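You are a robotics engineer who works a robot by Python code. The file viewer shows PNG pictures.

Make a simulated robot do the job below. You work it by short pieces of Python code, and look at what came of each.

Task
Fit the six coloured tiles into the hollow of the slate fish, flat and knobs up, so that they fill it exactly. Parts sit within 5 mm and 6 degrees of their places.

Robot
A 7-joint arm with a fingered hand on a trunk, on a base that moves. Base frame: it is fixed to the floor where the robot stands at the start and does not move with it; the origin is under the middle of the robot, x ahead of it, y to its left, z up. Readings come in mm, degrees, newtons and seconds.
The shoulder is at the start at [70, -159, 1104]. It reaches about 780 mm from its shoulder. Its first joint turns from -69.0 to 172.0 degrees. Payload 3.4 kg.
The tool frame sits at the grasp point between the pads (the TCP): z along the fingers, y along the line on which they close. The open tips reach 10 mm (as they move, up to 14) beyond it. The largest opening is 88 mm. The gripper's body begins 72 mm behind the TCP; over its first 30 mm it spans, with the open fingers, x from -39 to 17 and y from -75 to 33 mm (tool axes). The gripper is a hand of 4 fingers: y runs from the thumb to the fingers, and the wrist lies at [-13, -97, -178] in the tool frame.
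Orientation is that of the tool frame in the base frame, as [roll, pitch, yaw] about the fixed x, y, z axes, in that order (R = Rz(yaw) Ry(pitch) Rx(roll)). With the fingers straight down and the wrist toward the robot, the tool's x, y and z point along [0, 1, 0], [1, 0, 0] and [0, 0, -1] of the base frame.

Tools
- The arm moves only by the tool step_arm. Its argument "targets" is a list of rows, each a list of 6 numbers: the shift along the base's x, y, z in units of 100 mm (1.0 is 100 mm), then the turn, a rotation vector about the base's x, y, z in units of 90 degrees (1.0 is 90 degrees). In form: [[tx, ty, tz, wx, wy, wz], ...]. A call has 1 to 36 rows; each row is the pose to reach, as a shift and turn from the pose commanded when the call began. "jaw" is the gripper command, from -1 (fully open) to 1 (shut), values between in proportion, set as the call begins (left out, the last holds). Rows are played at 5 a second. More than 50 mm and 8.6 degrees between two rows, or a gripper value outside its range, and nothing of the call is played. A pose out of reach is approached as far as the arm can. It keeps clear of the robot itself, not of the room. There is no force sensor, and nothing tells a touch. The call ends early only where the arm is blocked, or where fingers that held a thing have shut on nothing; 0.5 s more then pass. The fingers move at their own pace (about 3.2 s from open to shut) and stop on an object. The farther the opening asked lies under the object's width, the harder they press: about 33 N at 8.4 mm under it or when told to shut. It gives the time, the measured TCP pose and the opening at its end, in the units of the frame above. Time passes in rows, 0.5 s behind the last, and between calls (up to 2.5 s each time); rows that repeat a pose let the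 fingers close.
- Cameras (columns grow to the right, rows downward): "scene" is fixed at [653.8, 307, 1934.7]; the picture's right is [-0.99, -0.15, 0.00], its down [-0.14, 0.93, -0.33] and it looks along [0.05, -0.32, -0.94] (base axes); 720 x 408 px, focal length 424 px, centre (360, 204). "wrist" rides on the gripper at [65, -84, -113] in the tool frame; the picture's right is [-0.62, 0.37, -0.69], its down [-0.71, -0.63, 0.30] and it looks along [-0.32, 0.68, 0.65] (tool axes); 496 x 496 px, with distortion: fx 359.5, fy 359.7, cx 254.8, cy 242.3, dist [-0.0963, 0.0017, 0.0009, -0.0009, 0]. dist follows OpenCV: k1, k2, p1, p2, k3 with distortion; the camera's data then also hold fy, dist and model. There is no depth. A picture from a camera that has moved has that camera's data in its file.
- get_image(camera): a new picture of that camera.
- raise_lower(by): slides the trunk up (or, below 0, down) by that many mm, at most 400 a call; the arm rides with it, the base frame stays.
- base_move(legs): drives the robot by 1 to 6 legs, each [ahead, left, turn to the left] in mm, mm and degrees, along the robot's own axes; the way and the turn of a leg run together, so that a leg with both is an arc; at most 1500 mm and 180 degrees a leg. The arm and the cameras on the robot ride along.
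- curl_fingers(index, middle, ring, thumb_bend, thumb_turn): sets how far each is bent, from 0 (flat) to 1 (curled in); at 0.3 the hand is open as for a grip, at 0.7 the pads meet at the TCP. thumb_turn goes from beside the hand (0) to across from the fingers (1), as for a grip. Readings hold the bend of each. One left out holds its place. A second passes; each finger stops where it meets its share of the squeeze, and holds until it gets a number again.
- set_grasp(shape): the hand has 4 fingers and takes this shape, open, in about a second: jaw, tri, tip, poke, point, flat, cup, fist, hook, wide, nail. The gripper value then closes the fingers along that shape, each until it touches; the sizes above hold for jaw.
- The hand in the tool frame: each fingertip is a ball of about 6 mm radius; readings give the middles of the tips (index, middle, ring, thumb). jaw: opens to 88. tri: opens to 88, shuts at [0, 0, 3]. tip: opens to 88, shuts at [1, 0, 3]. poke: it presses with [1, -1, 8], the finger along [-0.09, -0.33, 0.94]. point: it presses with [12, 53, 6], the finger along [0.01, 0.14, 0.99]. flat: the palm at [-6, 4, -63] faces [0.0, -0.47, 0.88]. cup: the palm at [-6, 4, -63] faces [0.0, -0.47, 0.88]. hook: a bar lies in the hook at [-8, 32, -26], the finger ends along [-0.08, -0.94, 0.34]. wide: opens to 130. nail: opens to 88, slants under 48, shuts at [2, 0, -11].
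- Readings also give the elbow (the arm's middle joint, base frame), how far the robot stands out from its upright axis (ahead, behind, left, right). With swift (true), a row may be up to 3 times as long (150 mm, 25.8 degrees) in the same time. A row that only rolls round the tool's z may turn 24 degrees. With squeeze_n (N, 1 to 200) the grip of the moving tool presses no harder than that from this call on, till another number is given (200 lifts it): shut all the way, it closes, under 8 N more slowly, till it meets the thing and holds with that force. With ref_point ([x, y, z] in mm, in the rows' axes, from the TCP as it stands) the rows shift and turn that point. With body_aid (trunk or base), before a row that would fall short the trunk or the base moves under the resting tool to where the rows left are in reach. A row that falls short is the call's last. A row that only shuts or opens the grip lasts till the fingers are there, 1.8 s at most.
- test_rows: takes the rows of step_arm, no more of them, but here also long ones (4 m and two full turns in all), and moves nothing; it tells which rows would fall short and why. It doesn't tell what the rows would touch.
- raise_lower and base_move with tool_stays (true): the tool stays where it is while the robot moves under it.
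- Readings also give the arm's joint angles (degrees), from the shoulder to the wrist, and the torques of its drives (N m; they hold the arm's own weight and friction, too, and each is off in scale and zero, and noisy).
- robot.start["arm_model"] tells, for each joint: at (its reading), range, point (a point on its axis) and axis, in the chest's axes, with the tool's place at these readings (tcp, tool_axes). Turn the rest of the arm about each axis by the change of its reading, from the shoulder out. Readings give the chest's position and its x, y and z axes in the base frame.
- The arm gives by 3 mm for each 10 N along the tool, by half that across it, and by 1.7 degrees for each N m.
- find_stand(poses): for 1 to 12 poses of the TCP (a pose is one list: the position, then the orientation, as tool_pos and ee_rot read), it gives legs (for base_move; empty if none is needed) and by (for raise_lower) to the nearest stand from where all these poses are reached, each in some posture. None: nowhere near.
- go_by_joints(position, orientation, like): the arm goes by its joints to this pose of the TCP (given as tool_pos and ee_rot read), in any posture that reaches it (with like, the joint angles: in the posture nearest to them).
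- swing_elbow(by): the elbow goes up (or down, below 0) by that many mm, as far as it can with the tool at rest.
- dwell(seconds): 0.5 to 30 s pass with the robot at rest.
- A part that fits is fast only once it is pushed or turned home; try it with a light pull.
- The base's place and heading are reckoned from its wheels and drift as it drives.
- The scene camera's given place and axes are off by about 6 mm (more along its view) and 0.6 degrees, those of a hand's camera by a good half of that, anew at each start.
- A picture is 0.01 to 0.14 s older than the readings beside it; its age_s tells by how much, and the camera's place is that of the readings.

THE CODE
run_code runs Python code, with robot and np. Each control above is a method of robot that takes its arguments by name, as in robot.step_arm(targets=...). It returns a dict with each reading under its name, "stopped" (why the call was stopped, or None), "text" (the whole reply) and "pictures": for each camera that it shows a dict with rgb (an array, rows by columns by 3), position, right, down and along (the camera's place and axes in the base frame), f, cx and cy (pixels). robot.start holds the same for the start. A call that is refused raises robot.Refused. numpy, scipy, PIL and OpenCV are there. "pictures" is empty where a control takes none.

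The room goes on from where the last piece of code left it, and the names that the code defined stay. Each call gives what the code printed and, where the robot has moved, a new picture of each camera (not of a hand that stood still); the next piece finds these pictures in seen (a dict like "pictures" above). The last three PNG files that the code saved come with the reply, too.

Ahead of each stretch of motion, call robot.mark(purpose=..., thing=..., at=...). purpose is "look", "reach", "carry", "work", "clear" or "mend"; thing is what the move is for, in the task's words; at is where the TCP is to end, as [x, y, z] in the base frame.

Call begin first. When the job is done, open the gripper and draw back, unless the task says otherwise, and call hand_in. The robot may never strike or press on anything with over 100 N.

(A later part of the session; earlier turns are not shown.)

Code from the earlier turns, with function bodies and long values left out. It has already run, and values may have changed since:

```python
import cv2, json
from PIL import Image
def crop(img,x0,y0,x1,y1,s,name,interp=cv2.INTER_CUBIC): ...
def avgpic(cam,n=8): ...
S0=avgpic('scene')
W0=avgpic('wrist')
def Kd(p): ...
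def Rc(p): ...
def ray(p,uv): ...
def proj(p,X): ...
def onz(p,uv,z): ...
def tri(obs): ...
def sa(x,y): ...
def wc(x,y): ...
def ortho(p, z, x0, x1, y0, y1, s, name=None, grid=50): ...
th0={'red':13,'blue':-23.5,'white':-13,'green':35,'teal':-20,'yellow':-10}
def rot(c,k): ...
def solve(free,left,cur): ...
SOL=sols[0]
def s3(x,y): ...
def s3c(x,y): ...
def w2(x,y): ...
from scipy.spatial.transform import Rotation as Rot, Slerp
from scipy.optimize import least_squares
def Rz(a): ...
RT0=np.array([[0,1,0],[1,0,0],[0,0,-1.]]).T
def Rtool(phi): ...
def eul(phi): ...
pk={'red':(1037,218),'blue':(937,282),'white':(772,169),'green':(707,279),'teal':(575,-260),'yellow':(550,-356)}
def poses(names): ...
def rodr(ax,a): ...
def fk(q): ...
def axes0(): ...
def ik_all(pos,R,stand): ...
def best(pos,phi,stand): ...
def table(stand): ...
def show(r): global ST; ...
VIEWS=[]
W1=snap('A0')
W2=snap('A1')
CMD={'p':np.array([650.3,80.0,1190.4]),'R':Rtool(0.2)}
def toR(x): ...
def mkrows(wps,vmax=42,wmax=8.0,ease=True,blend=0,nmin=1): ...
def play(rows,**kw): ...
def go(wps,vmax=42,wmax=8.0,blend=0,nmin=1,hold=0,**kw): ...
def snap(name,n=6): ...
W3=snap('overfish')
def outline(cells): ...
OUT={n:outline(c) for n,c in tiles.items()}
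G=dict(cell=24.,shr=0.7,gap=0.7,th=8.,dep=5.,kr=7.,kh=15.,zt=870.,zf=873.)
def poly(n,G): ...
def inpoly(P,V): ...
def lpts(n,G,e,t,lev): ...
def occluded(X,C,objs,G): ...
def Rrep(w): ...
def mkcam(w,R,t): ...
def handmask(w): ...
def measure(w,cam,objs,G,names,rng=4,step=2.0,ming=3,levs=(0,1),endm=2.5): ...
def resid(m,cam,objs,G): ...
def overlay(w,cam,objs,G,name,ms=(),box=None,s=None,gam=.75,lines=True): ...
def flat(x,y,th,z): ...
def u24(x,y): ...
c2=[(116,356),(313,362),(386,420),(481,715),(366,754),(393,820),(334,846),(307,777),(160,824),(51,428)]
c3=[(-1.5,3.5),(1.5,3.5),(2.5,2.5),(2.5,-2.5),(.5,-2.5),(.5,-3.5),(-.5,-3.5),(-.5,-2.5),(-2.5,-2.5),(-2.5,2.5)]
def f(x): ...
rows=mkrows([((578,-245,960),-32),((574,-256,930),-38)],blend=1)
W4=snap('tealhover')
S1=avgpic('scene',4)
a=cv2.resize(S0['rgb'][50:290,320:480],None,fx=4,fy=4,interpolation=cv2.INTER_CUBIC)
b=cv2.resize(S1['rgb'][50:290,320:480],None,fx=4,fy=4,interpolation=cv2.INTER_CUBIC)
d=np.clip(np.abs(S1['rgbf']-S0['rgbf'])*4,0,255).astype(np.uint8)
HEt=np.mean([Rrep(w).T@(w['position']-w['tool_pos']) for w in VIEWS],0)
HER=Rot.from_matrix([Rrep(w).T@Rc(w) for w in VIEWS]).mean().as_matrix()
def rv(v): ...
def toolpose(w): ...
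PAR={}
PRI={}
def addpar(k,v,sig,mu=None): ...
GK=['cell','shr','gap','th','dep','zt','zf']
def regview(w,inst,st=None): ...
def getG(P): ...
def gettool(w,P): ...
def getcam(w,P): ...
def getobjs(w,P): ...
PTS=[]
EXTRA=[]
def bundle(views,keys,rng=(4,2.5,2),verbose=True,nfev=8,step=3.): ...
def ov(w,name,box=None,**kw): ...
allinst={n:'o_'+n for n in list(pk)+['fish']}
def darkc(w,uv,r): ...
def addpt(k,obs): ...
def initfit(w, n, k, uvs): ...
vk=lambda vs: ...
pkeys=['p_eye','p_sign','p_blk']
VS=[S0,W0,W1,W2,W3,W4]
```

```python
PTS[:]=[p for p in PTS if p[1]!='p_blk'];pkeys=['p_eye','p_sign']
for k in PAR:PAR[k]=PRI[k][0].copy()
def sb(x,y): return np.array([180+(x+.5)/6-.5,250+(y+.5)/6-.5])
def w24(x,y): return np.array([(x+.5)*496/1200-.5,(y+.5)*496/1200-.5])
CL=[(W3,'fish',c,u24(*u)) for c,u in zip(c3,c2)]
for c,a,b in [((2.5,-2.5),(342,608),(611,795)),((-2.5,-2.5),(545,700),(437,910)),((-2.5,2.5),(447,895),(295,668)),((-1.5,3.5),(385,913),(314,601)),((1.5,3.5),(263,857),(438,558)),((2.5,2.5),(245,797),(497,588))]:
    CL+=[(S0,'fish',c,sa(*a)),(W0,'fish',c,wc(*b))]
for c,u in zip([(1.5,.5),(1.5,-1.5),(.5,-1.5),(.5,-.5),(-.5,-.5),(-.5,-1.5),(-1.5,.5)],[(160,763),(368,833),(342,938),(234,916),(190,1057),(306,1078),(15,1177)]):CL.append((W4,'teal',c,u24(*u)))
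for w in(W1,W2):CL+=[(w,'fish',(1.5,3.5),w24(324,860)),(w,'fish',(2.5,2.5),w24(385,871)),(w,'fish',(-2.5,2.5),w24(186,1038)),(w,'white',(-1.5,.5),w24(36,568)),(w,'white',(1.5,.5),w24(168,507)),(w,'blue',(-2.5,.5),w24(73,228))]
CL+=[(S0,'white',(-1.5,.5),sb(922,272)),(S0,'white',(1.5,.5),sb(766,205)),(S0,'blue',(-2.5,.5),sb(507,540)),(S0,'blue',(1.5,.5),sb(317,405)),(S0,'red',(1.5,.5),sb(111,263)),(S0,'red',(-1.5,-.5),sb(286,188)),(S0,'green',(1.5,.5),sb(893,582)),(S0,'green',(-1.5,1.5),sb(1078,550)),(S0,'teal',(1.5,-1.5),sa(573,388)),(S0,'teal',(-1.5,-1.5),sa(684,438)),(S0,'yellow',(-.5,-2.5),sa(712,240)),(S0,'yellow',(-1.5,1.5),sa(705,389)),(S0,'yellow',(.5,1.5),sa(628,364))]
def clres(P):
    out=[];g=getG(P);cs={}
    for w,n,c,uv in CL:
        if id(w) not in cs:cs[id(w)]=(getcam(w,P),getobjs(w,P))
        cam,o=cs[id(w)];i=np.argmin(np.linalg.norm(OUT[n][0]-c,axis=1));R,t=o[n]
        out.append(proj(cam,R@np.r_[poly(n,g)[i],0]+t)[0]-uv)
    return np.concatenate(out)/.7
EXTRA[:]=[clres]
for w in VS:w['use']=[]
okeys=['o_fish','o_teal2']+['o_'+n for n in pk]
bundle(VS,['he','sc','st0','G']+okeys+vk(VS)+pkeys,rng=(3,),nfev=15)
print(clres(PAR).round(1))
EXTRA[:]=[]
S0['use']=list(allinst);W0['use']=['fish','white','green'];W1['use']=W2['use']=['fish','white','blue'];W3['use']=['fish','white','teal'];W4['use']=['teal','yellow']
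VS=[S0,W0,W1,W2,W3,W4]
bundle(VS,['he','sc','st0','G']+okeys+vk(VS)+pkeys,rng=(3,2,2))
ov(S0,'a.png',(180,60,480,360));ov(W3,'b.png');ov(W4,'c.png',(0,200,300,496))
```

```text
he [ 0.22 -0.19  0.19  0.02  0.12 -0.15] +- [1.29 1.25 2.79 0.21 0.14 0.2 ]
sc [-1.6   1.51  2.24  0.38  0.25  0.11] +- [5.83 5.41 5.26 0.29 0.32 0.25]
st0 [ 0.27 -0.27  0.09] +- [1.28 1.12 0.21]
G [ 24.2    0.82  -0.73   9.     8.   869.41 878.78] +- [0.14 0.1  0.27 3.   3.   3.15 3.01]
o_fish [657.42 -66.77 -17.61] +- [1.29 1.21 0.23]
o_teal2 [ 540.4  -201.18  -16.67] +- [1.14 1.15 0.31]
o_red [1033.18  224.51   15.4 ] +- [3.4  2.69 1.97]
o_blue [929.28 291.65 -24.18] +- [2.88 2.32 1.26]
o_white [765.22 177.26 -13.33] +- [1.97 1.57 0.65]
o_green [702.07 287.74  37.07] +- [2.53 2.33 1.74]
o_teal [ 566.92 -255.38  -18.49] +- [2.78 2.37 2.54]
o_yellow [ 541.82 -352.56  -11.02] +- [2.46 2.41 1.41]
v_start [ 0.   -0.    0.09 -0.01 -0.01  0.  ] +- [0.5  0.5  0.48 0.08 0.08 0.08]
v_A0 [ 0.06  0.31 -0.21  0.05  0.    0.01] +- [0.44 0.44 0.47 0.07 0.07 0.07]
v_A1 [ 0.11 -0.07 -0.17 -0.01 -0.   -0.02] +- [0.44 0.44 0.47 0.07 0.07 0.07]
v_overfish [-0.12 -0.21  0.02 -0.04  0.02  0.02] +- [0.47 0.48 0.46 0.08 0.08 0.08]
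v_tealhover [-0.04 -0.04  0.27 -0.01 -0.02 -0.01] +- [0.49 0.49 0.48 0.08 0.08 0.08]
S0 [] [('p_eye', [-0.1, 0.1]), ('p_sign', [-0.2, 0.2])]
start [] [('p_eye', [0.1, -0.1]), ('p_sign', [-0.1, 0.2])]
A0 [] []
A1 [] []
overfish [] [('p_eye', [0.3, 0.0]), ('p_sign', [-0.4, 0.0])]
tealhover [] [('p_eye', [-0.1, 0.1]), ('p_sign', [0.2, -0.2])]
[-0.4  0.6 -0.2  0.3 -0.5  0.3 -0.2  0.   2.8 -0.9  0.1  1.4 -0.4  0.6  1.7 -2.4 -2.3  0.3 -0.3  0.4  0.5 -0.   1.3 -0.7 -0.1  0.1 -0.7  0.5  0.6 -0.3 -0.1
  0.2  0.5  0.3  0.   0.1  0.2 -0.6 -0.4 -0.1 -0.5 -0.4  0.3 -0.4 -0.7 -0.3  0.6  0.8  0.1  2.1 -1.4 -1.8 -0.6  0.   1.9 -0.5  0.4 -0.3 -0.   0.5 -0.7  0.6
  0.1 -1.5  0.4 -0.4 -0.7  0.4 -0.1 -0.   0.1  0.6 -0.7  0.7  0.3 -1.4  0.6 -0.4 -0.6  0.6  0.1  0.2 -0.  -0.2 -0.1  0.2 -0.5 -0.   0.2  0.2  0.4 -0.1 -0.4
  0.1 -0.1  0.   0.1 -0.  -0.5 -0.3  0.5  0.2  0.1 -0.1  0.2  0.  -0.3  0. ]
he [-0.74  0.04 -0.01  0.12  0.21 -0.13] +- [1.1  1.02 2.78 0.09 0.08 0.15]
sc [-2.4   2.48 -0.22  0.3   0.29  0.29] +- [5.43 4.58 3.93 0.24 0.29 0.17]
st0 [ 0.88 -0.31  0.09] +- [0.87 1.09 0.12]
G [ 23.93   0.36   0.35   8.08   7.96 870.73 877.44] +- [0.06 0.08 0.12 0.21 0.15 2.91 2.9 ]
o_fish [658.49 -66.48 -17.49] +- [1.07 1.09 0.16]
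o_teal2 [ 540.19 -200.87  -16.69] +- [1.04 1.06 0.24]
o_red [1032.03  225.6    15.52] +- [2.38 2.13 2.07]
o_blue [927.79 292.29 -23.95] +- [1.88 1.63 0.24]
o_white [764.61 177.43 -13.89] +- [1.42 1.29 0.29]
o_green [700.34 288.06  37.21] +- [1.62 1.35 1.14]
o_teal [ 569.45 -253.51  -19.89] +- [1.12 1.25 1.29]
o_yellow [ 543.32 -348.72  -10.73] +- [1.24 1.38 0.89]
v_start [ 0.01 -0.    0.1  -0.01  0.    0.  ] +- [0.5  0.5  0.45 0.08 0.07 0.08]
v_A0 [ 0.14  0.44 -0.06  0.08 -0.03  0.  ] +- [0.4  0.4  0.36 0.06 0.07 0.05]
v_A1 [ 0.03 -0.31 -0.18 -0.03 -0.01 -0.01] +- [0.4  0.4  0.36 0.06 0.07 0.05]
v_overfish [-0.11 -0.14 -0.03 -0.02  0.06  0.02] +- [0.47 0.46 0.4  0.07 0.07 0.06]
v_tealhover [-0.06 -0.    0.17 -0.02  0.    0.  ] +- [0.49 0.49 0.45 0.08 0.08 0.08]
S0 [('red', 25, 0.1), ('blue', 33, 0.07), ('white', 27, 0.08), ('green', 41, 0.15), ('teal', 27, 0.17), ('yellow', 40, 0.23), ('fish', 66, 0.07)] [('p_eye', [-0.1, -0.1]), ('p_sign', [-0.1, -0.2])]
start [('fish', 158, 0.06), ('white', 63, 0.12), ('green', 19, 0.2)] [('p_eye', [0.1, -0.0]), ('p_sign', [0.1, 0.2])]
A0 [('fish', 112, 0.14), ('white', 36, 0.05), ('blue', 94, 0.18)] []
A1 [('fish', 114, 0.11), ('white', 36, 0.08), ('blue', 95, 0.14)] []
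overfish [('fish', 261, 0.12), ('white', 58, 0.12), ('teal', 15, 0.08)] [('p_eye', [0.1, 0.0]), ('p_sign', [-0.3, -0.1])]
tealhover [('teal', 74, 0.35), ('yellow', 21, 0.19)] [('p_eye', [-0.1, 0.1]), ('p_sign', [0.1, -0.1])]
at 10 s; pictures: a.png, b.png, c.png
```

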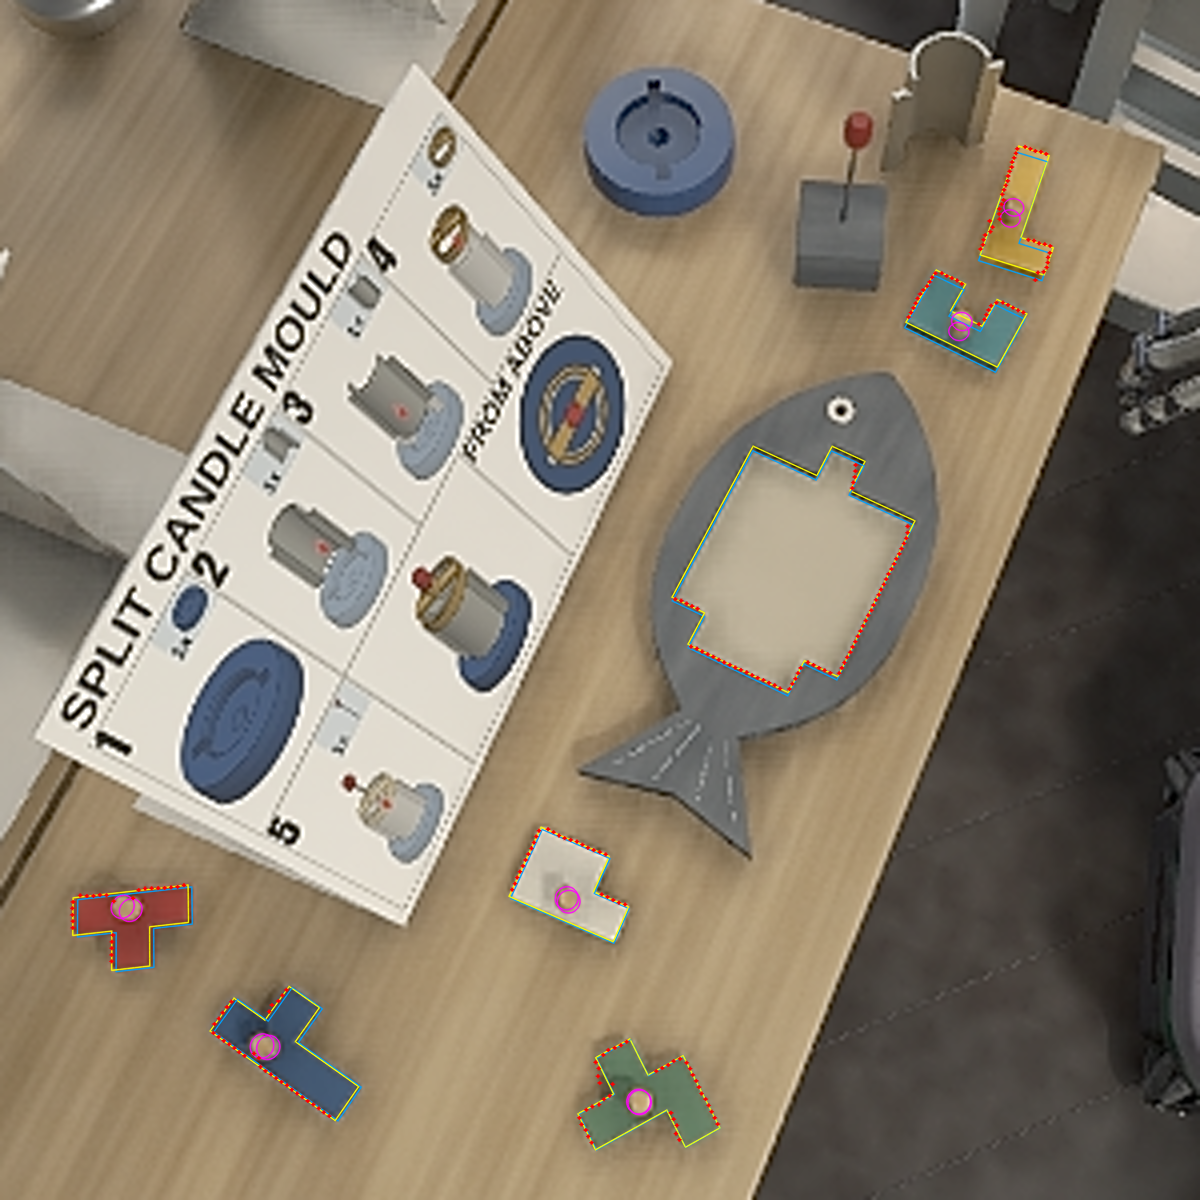

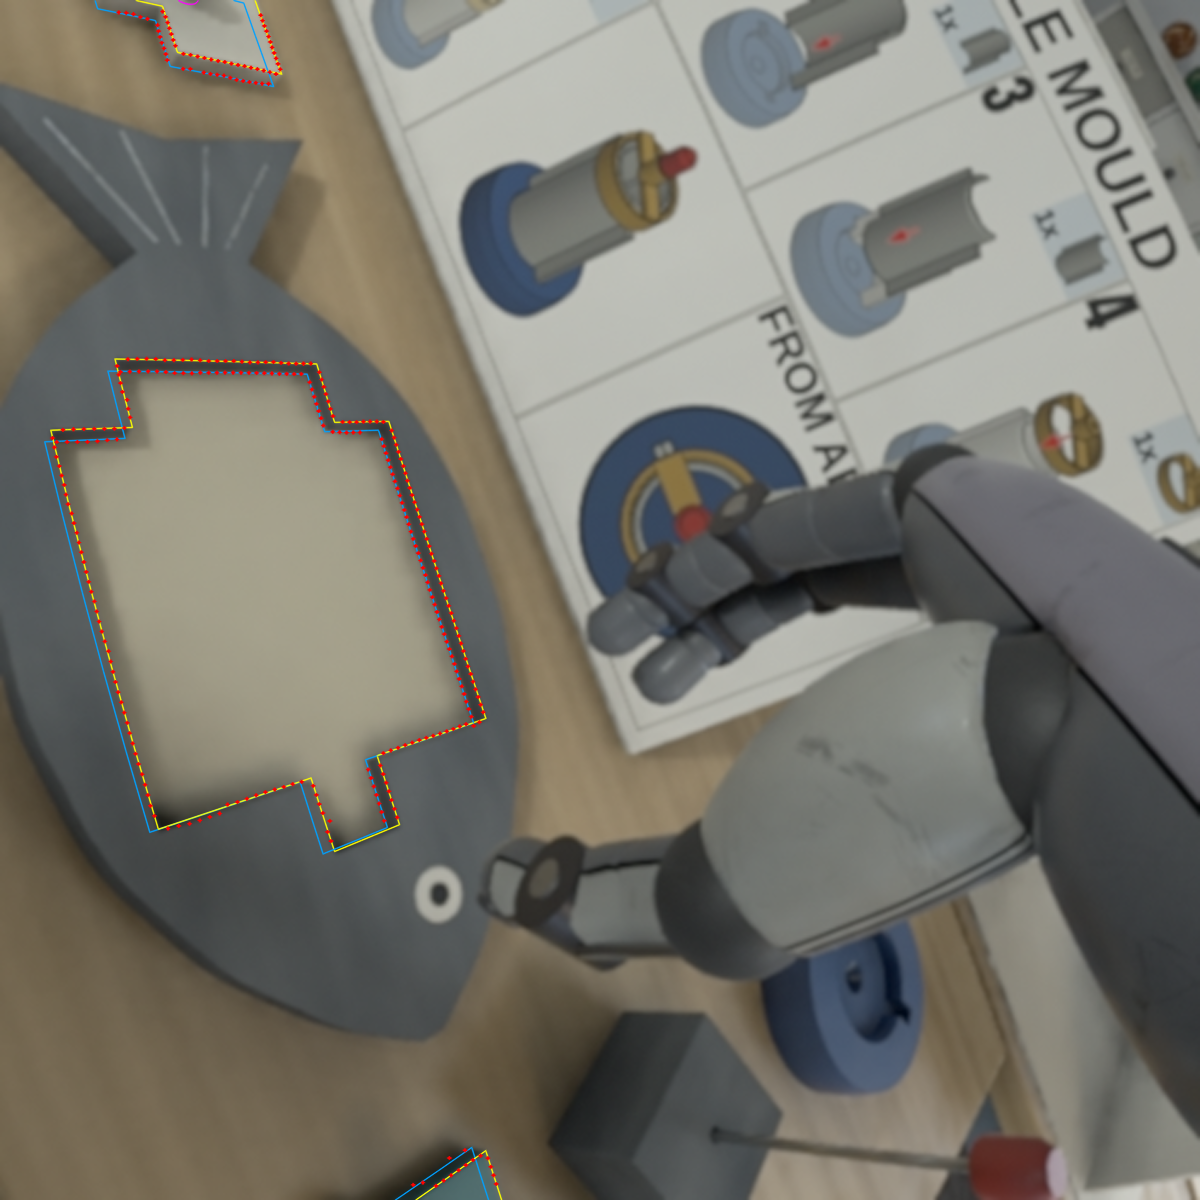

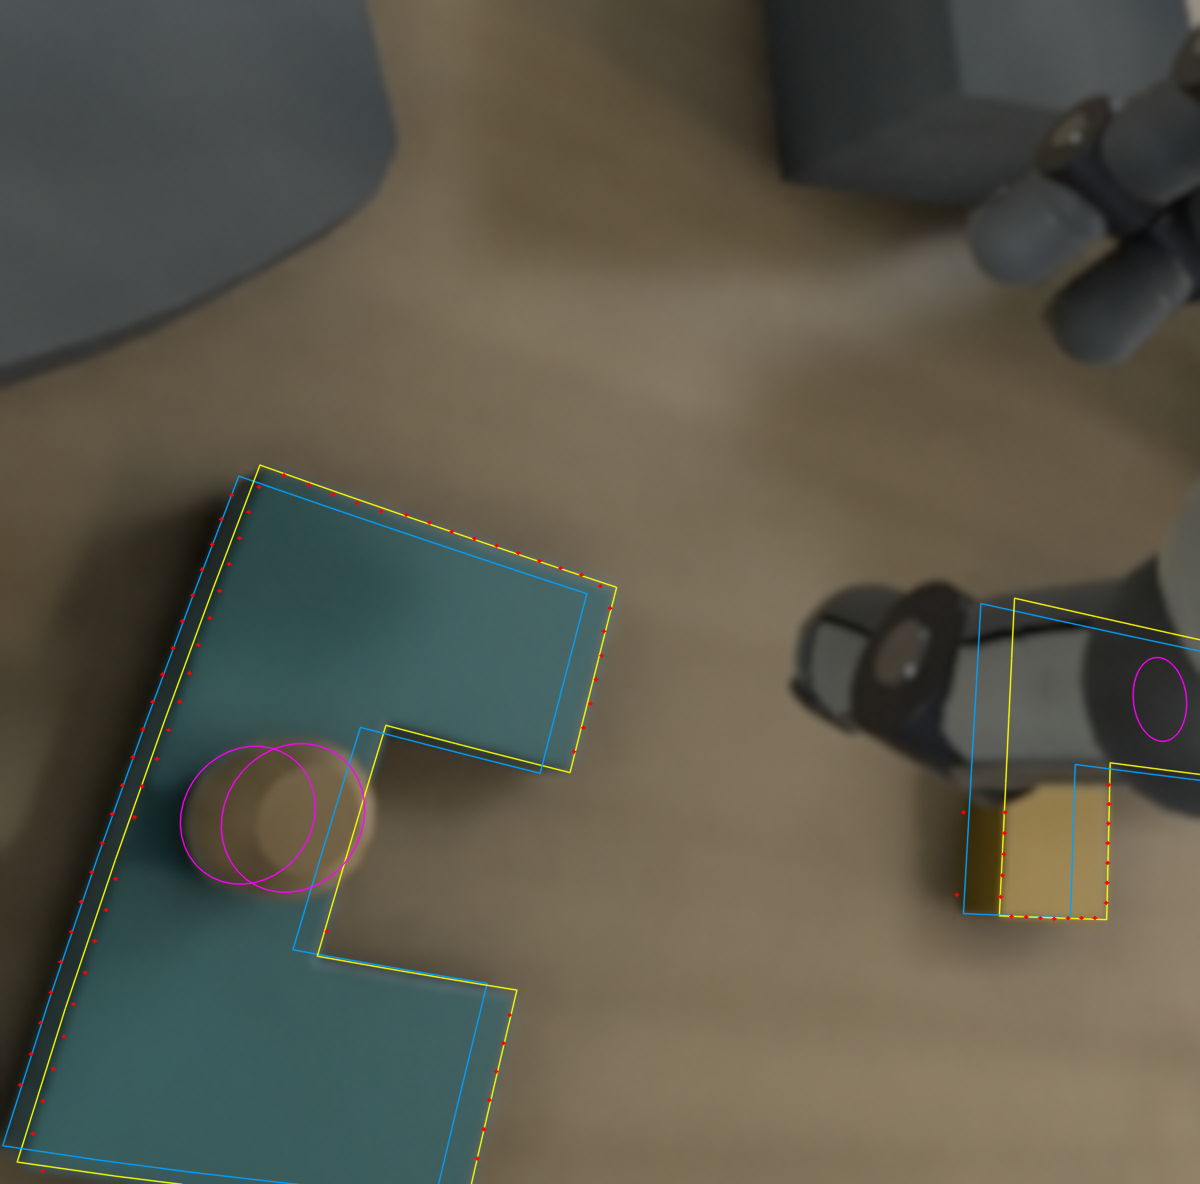

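```python
def tipov(w,name,box=(170,200,330,420),s=6):
    c=mkcam(w,rv(PAR['he'][3:])@HER,HEt+PAR['he'][:3]);x0,y0,x1,y1=box
    im=cv2.resize((255*(w['rgbf'][y0:y1,x0:x1]/255)**.7).astype(np.uint8),None,fx=s,fy=s,interpolation=cv2.INTER_CUBIC)
    for t in w['tips']:
        d=t-c['position'];d/=np.linalg.norm(d);a=np.cross(d,[0,0,1]);a/=np.linalg.norm(a);b=np.cross(d,a);an=np.linspace(0,2*np.pi,40)
        uv=proj(c,t+6*(np.outer(np.cos(an),a)+np.outer(np.sin(an),b)))
        cv2.polylines(im,[np.round(((uv-[x0,y0]+.5)*s-.5)*16).astype(np.int32)],False,(255,255,0),1,cv2.LINE_AA,4)
    Image.fromarray(im).save(name)
tipov(W3,'a.png',s=5);tipov(W2,'b.png',(160,200,340,450),5)
G.update(kh=20,kr=7.5)
ov(W4,'c.png',(30,360,120,450))
```

```text
at 10 s; pictures: a.png, b.png, c.png
```

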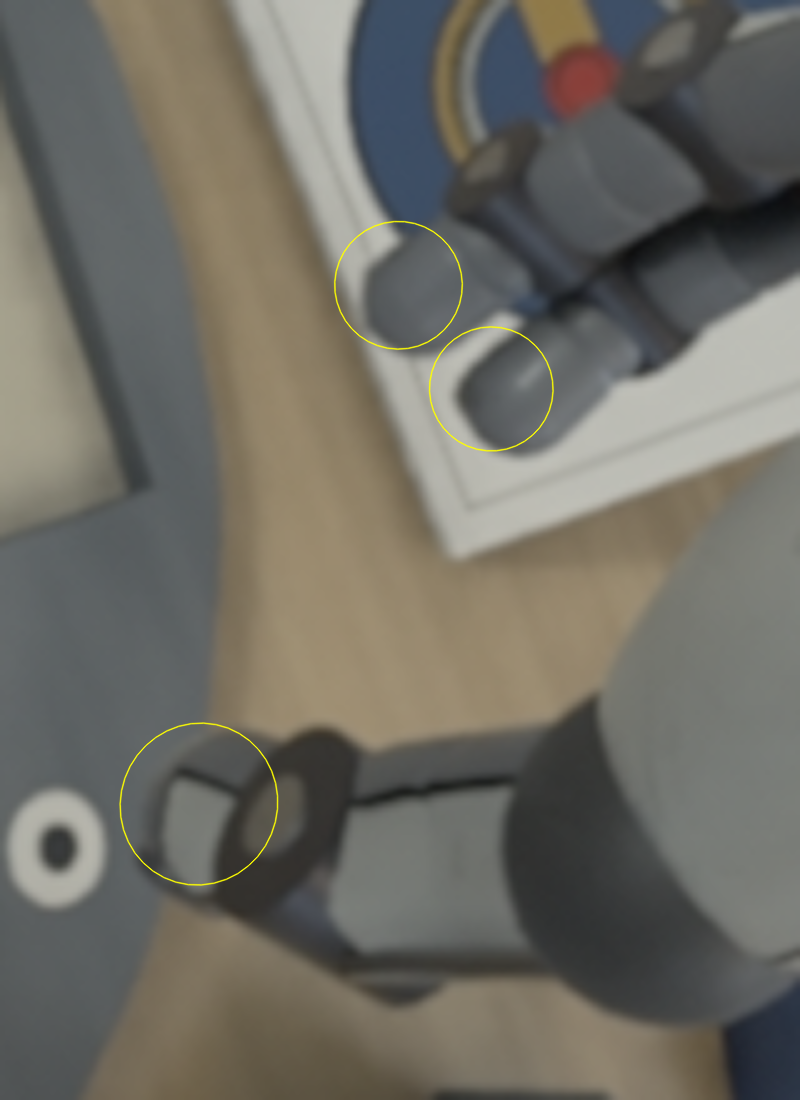

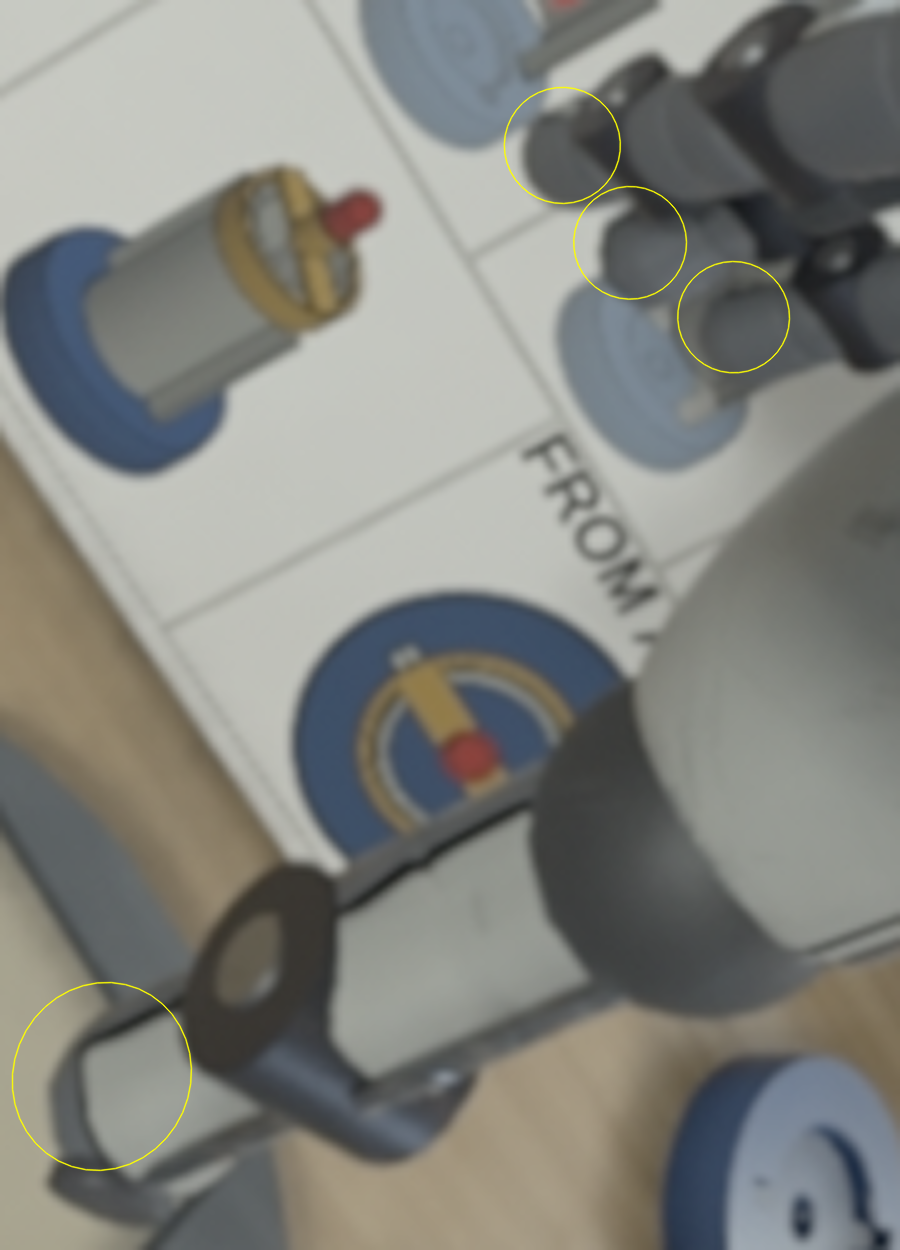

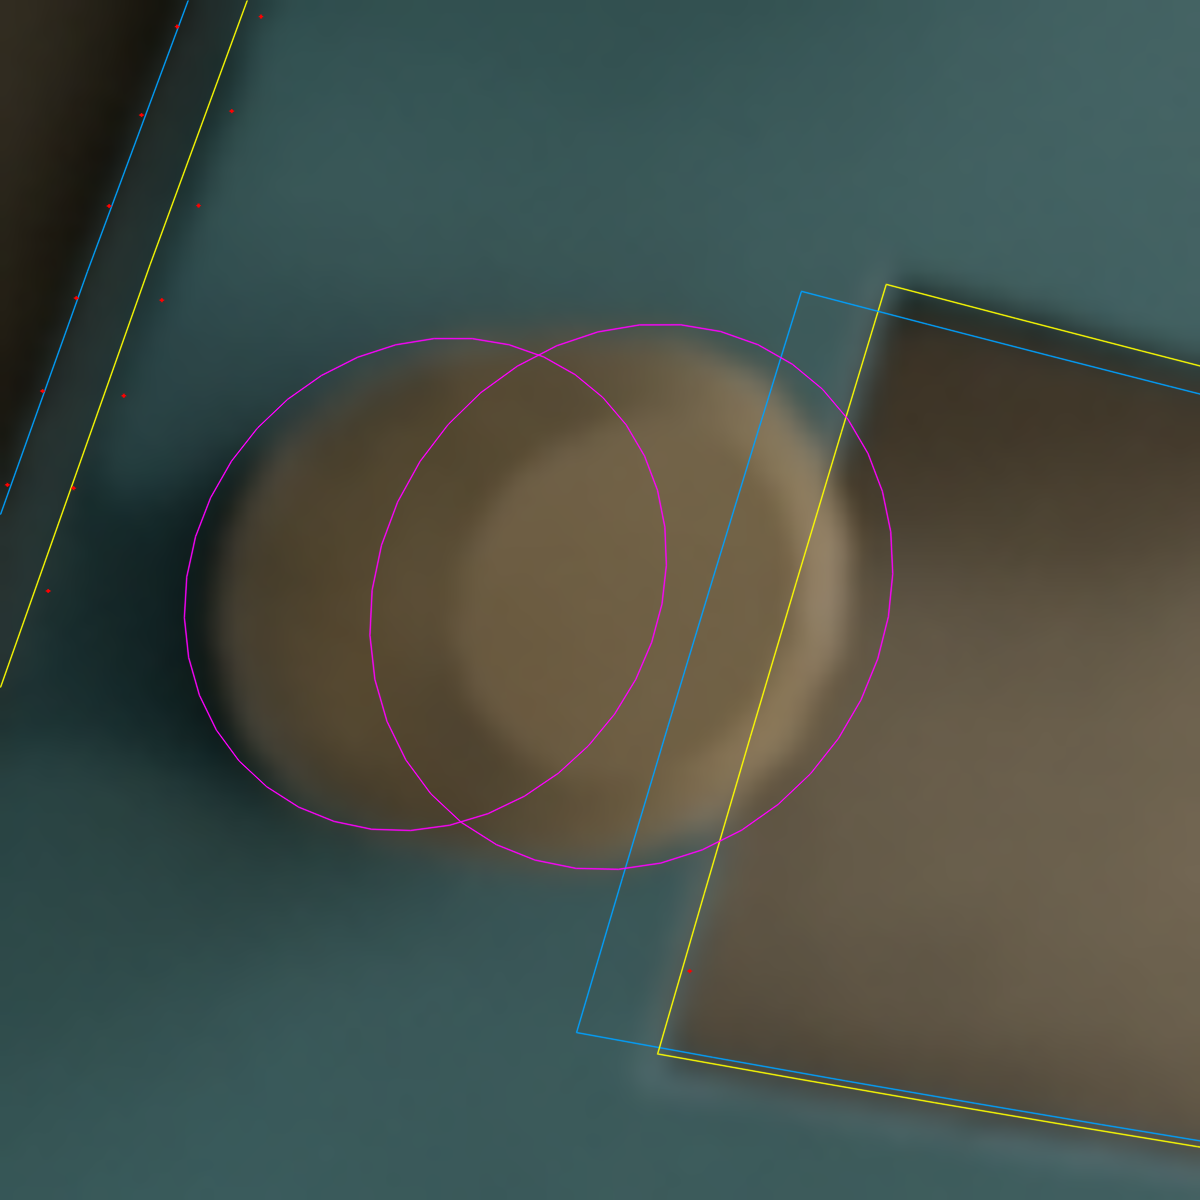

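```python
PRI['G'][0][0]=24.;PRI['G'][1][0]=.02
def offs(w): return gettool(w,PAR)[1]-w['cmd']
print(offs(W3),offs(W4))
OFF=(offs(W3)+offs(W4)*2)/3
tg=np.r_[PAR['o_teal2'][:2],882.]-Rtool(-38)@[-.5,.3,0]
robot.mark(purpose='reach',thing='teal tile',at=[float(v) for v in tg])
r=go([(tg-OFF+[0,0,32],-38),(tg-OFF,-38)],vmax=22,blend=.7)
W5=snap('tealpre');regview(W5,{'teal':'o_teal2','yellow':'o_yellow','fish':'o_fish'})
bundle([W5],vk([W5]),rng=(5,3,2))
ov(W5,'a.png');crop(W5['rgb'],130,220,350,440,5,'b.png')
```

```text
[-1.28  1.58  0.36] [0.23 2.49 1.31]
t 12.4 stop None pos [540.3, -200.6, 882.5] rot [-180.0, -0.2, 52.1] w 38.9
  q [135.4, 122.9, 26.9, 138.4, 24.3, 78.0, -111.4] tq [1.8, -5.42, 3.35, 1.96, -0.38, -0.24, 0.24] base [197.1, 136.1, 0.0] chest [194.9, 134.7, 1179.3]
  tips [[7.5, 25.2, 2.7], [-7.1, 25.7, 3.2], [-20.8, -5.5, -45.8], [-0.1, -27.0, 2.8]] [0.52, 0.52, 0.95, 0.53, 1.0]
  cmd [ 540.54 -202.48  881.01] meas-cmd [-0.24  1.88  1.49] [ 0.16 -0.12  0.1 ] rows 7 elbow [187.7, -261.5, 1059.3]
v_tealpre [ 0.16  0.16 -0.76  0.01  0.01 -0.06] +- [0.09 0.11 0.14 0.07 0.07 0.06]
tealpre [('teal', 52, 0.27), ('fish', 31, 0.24)] []
at 12 s; pictures: scene, wrist, a.png, b.png
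```

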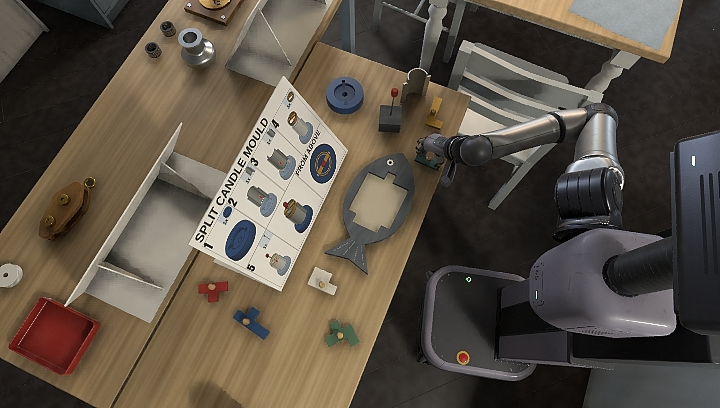

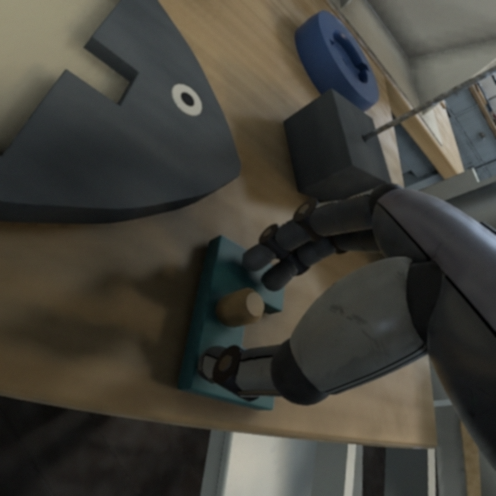

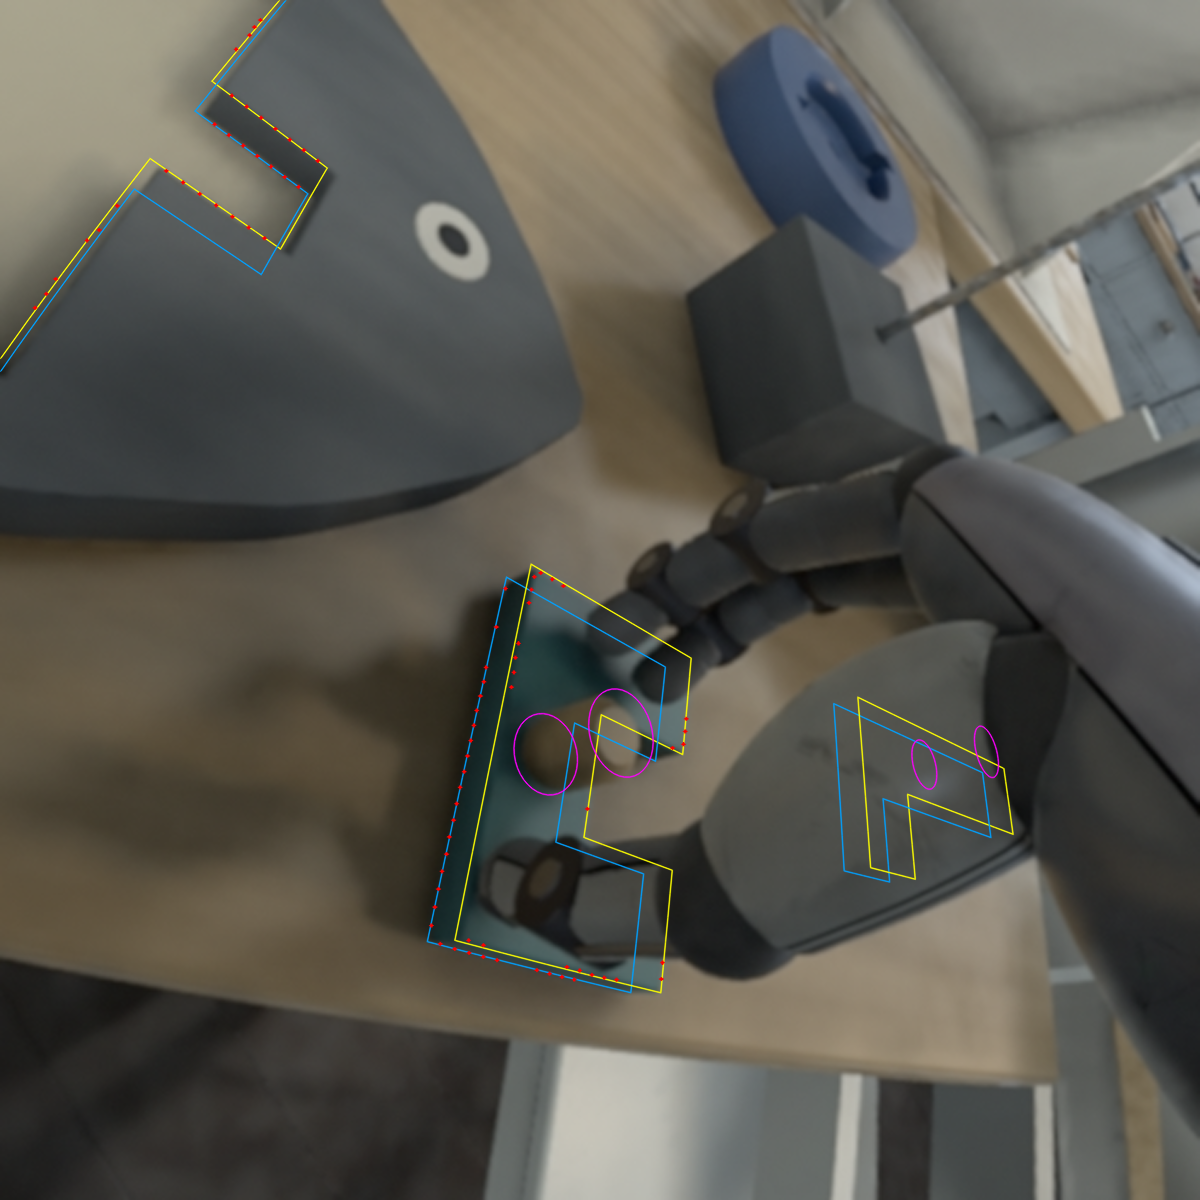

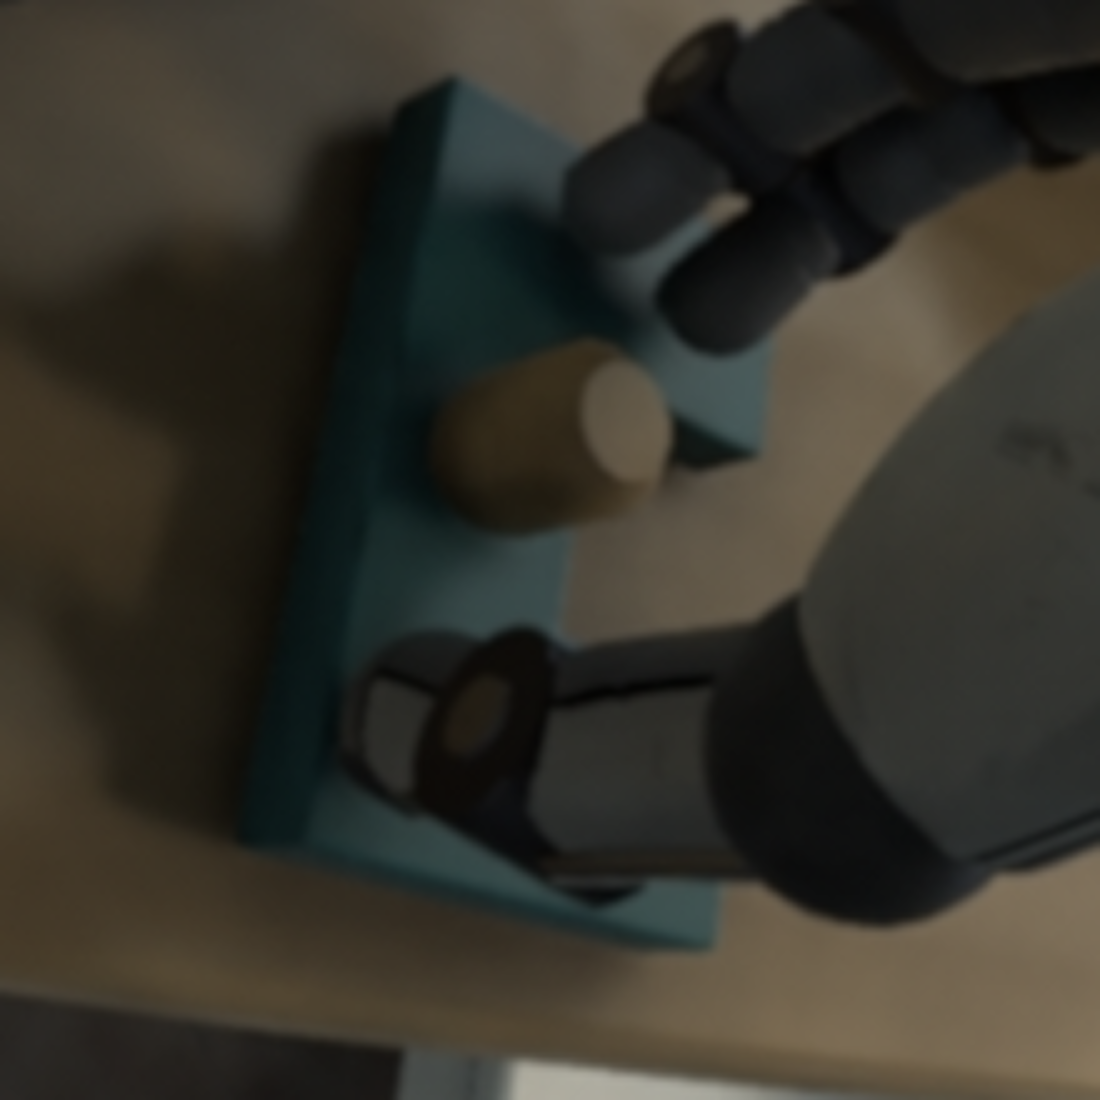

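```python
Z6=[0.]*6
r=play([Z6],jaw=1,squeeze_n=12)
print(r['text'])
W6=snap('tealgrip')
crop((255*(W6['rgbf']/255)**.7).astype(np.uint8),130,220,350,440,5,'b.png')
```

```text
t 14.8 stop None pos [540.6, -200.6, 882.5] rot [-180.0, -0.2, 52.1] w 9.4
  q [135.4, 122.9, 26.8, 138.3, 24.2, 78.0, -111.4] tq [1.4, -4.89, 3.59, 2.23, -0.29, -0.22, 0.21] base [197.1, 136.1, 0.0] chest [195.0, 134.7, 1179.3]
  tips [[8.6, 8.8, 3.0], [-6.8, 6.9, 1.4], [-21.1, -6.3, -50.8], [0.6, -11.5, 2.6]] [0.67, 0.7, 0.98, 0.64, 1.0]
  cmd [ 540.54 -202.48  881.01] meas-cmd [0.06 1.88 1.49] [ 0.16 -0.12  0.1 ] rows 1 elbow [187.7, -261.5, 1059.3]
time_s: 14.8
tool_pos: [540.6, -200.6, 882.5]
ee_rot: [-180.0, -0.2, 52.1]
gripper_width: 9.4
shape: tri
bend: [0.67, 0.7, 0.98, 0.64, 1.0]
fingertips: [[8.6, 8.8, 3.0], [-6.8, 6.9, 1.4], [-21.1, -6.3, -50.8], [0.6, -11.5, 2.6]]
joint angles: [135.4, 122.9, 26.8, 138.3, 24.2, 78.0, -111.4]
joint torques: [1.4, -4.89, 3.59, 2.23, -0.29, -0.22, 0.21]
elbow: [187.7, -261.5, 1059.3]
joints allow a turn about the tool's z of: [40.0, -50.0]
trunk travel left (down, up): [-801.0, 39.0]
robot x, y, heading: [197.1, 136.1, 0.0]
stands out: [380.0, 249.0, 261.0, 478.0]
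chest position: [195.0, 134.7, 1179.3]
chest axes: [[1.0, 0.0012, 0.0003], [-0.0012, 1.0, 0.0016], [-0.0003, -0.0016, 1.0]]
at 15 s; pictures: scene, wrist, b.png
```

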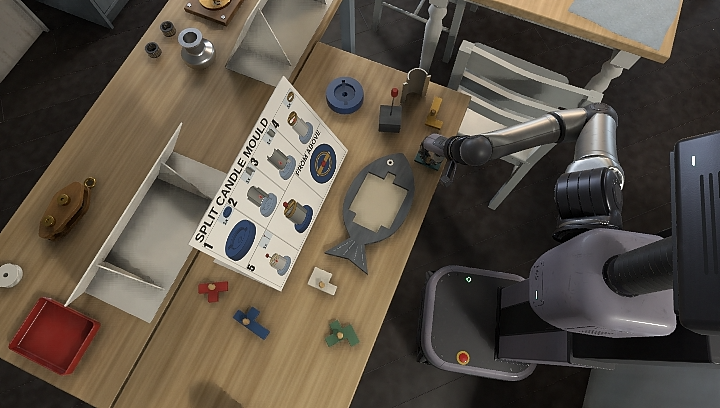

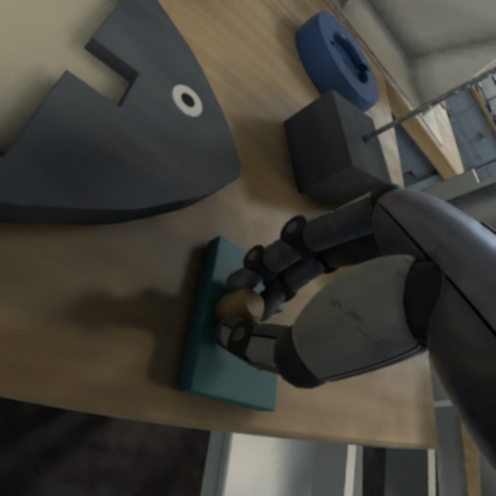

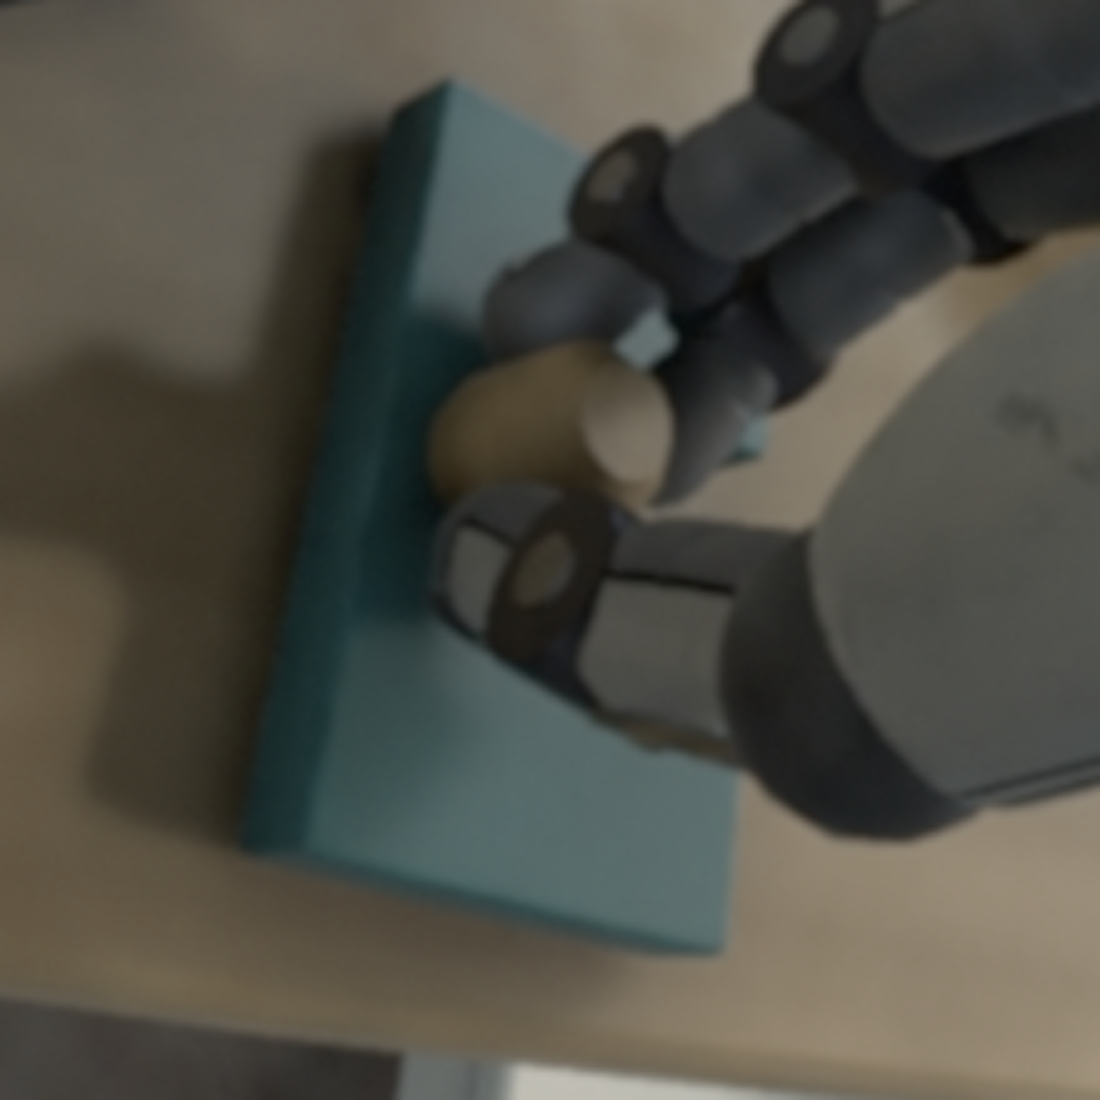

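```python
def target(n,d=(0,0)):
    f=PAR['o_fish'];return f[:2]+Rz(f[2])[:2,:2]@(np.array(SOL[n][1])*PAR['G'][0]+d),f[2]+90*SOL[n][0]
def inhand(w,n,key):
    R,t=gettool(w,PAR);Ro,to=getobjs(w,PAR)[n];M=RT0@R.T@Ro
    addpar(key,[*(R.T@(to-t)),0,0,np.degrees(np.arctan2(M[1,0],M[0,0]))],[2,2,1,2,2,5])
inhand(W5,'teal','h_teal0');print(PAR['h_teal0'])
xy,th=target('teal')
robot.mark(purpose='carry',thing='teal tile',at=[float(xy[0]),float(xy[1]),889.])
p=CMD['p'].copy();phi=-39.3
r=go([(p+[0,0,45],-38),(np.r_[xy,927]-OFF,phi),(np.r_[xy,904]-OFF,phi)],vmax=30,blend=.8)
W7=snap('tealabove');addpar('h_teal',PAR['h_teal0'],[2,2,1,2,2,5]);regview(W7,{'teal':'h_teal','fish':'o_fish'})
bundle([W7],vk([W7])+['h_teal'],rng=(5,3,2))
ov(W7,'a.png');crop((255*(W7['rgbf']/255)**.7).astype(np.uint8),130,200,350,440,5,'b.png')
```

```text
[ 0.1  -0.41 10.66  0.    0.   21.23]
t 17.8 stop None pos [679.9, 0.0, 903.6] rot [180.0, 0.2, 50.4] w 7.6
  q [114.7, 32.2, 42.1, 115.5, 60.7, 71.1, -50.2] tq [10.49, -0.93, 3.39, -1.81, -0.34, 0.12, 0.25] base [197.1, 136.1, 0.0] chest [197.0, 133.4, 1177.4]
  tips [[8.6, 8.8, 3.0], [-7.6, 6.0, 3.2], [-23.0, -3.7, -55.4], [0.6, -11.5, 2.6]] [0.66, 0.7, 1.0, 0.64, 1.0]
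  cmd [680.34  -0.19 903.01] meas-cmd [-0.44  0.19  0.59] [-0.15  0.13 -0.3 ] rows 12 elbow [497.0, -150.3, 1264.0]
v_tealabove [ 1.28  1.91 -0.46 -0.09  0.07  0.02] +- [0.1  0.17 0.22 0.06 0.07 0.06]
h_teal [ 0.63 -1.08 10.24 -0.29  4.   21.25] +- [0.21 0.17 0.36 0.43 0.4  0.24]
tealabove [('teal', 79, 0.18), ('fish', 92, 0.19)] []
at 18 s; pictures: scene, wrist, a.png, b.png
```

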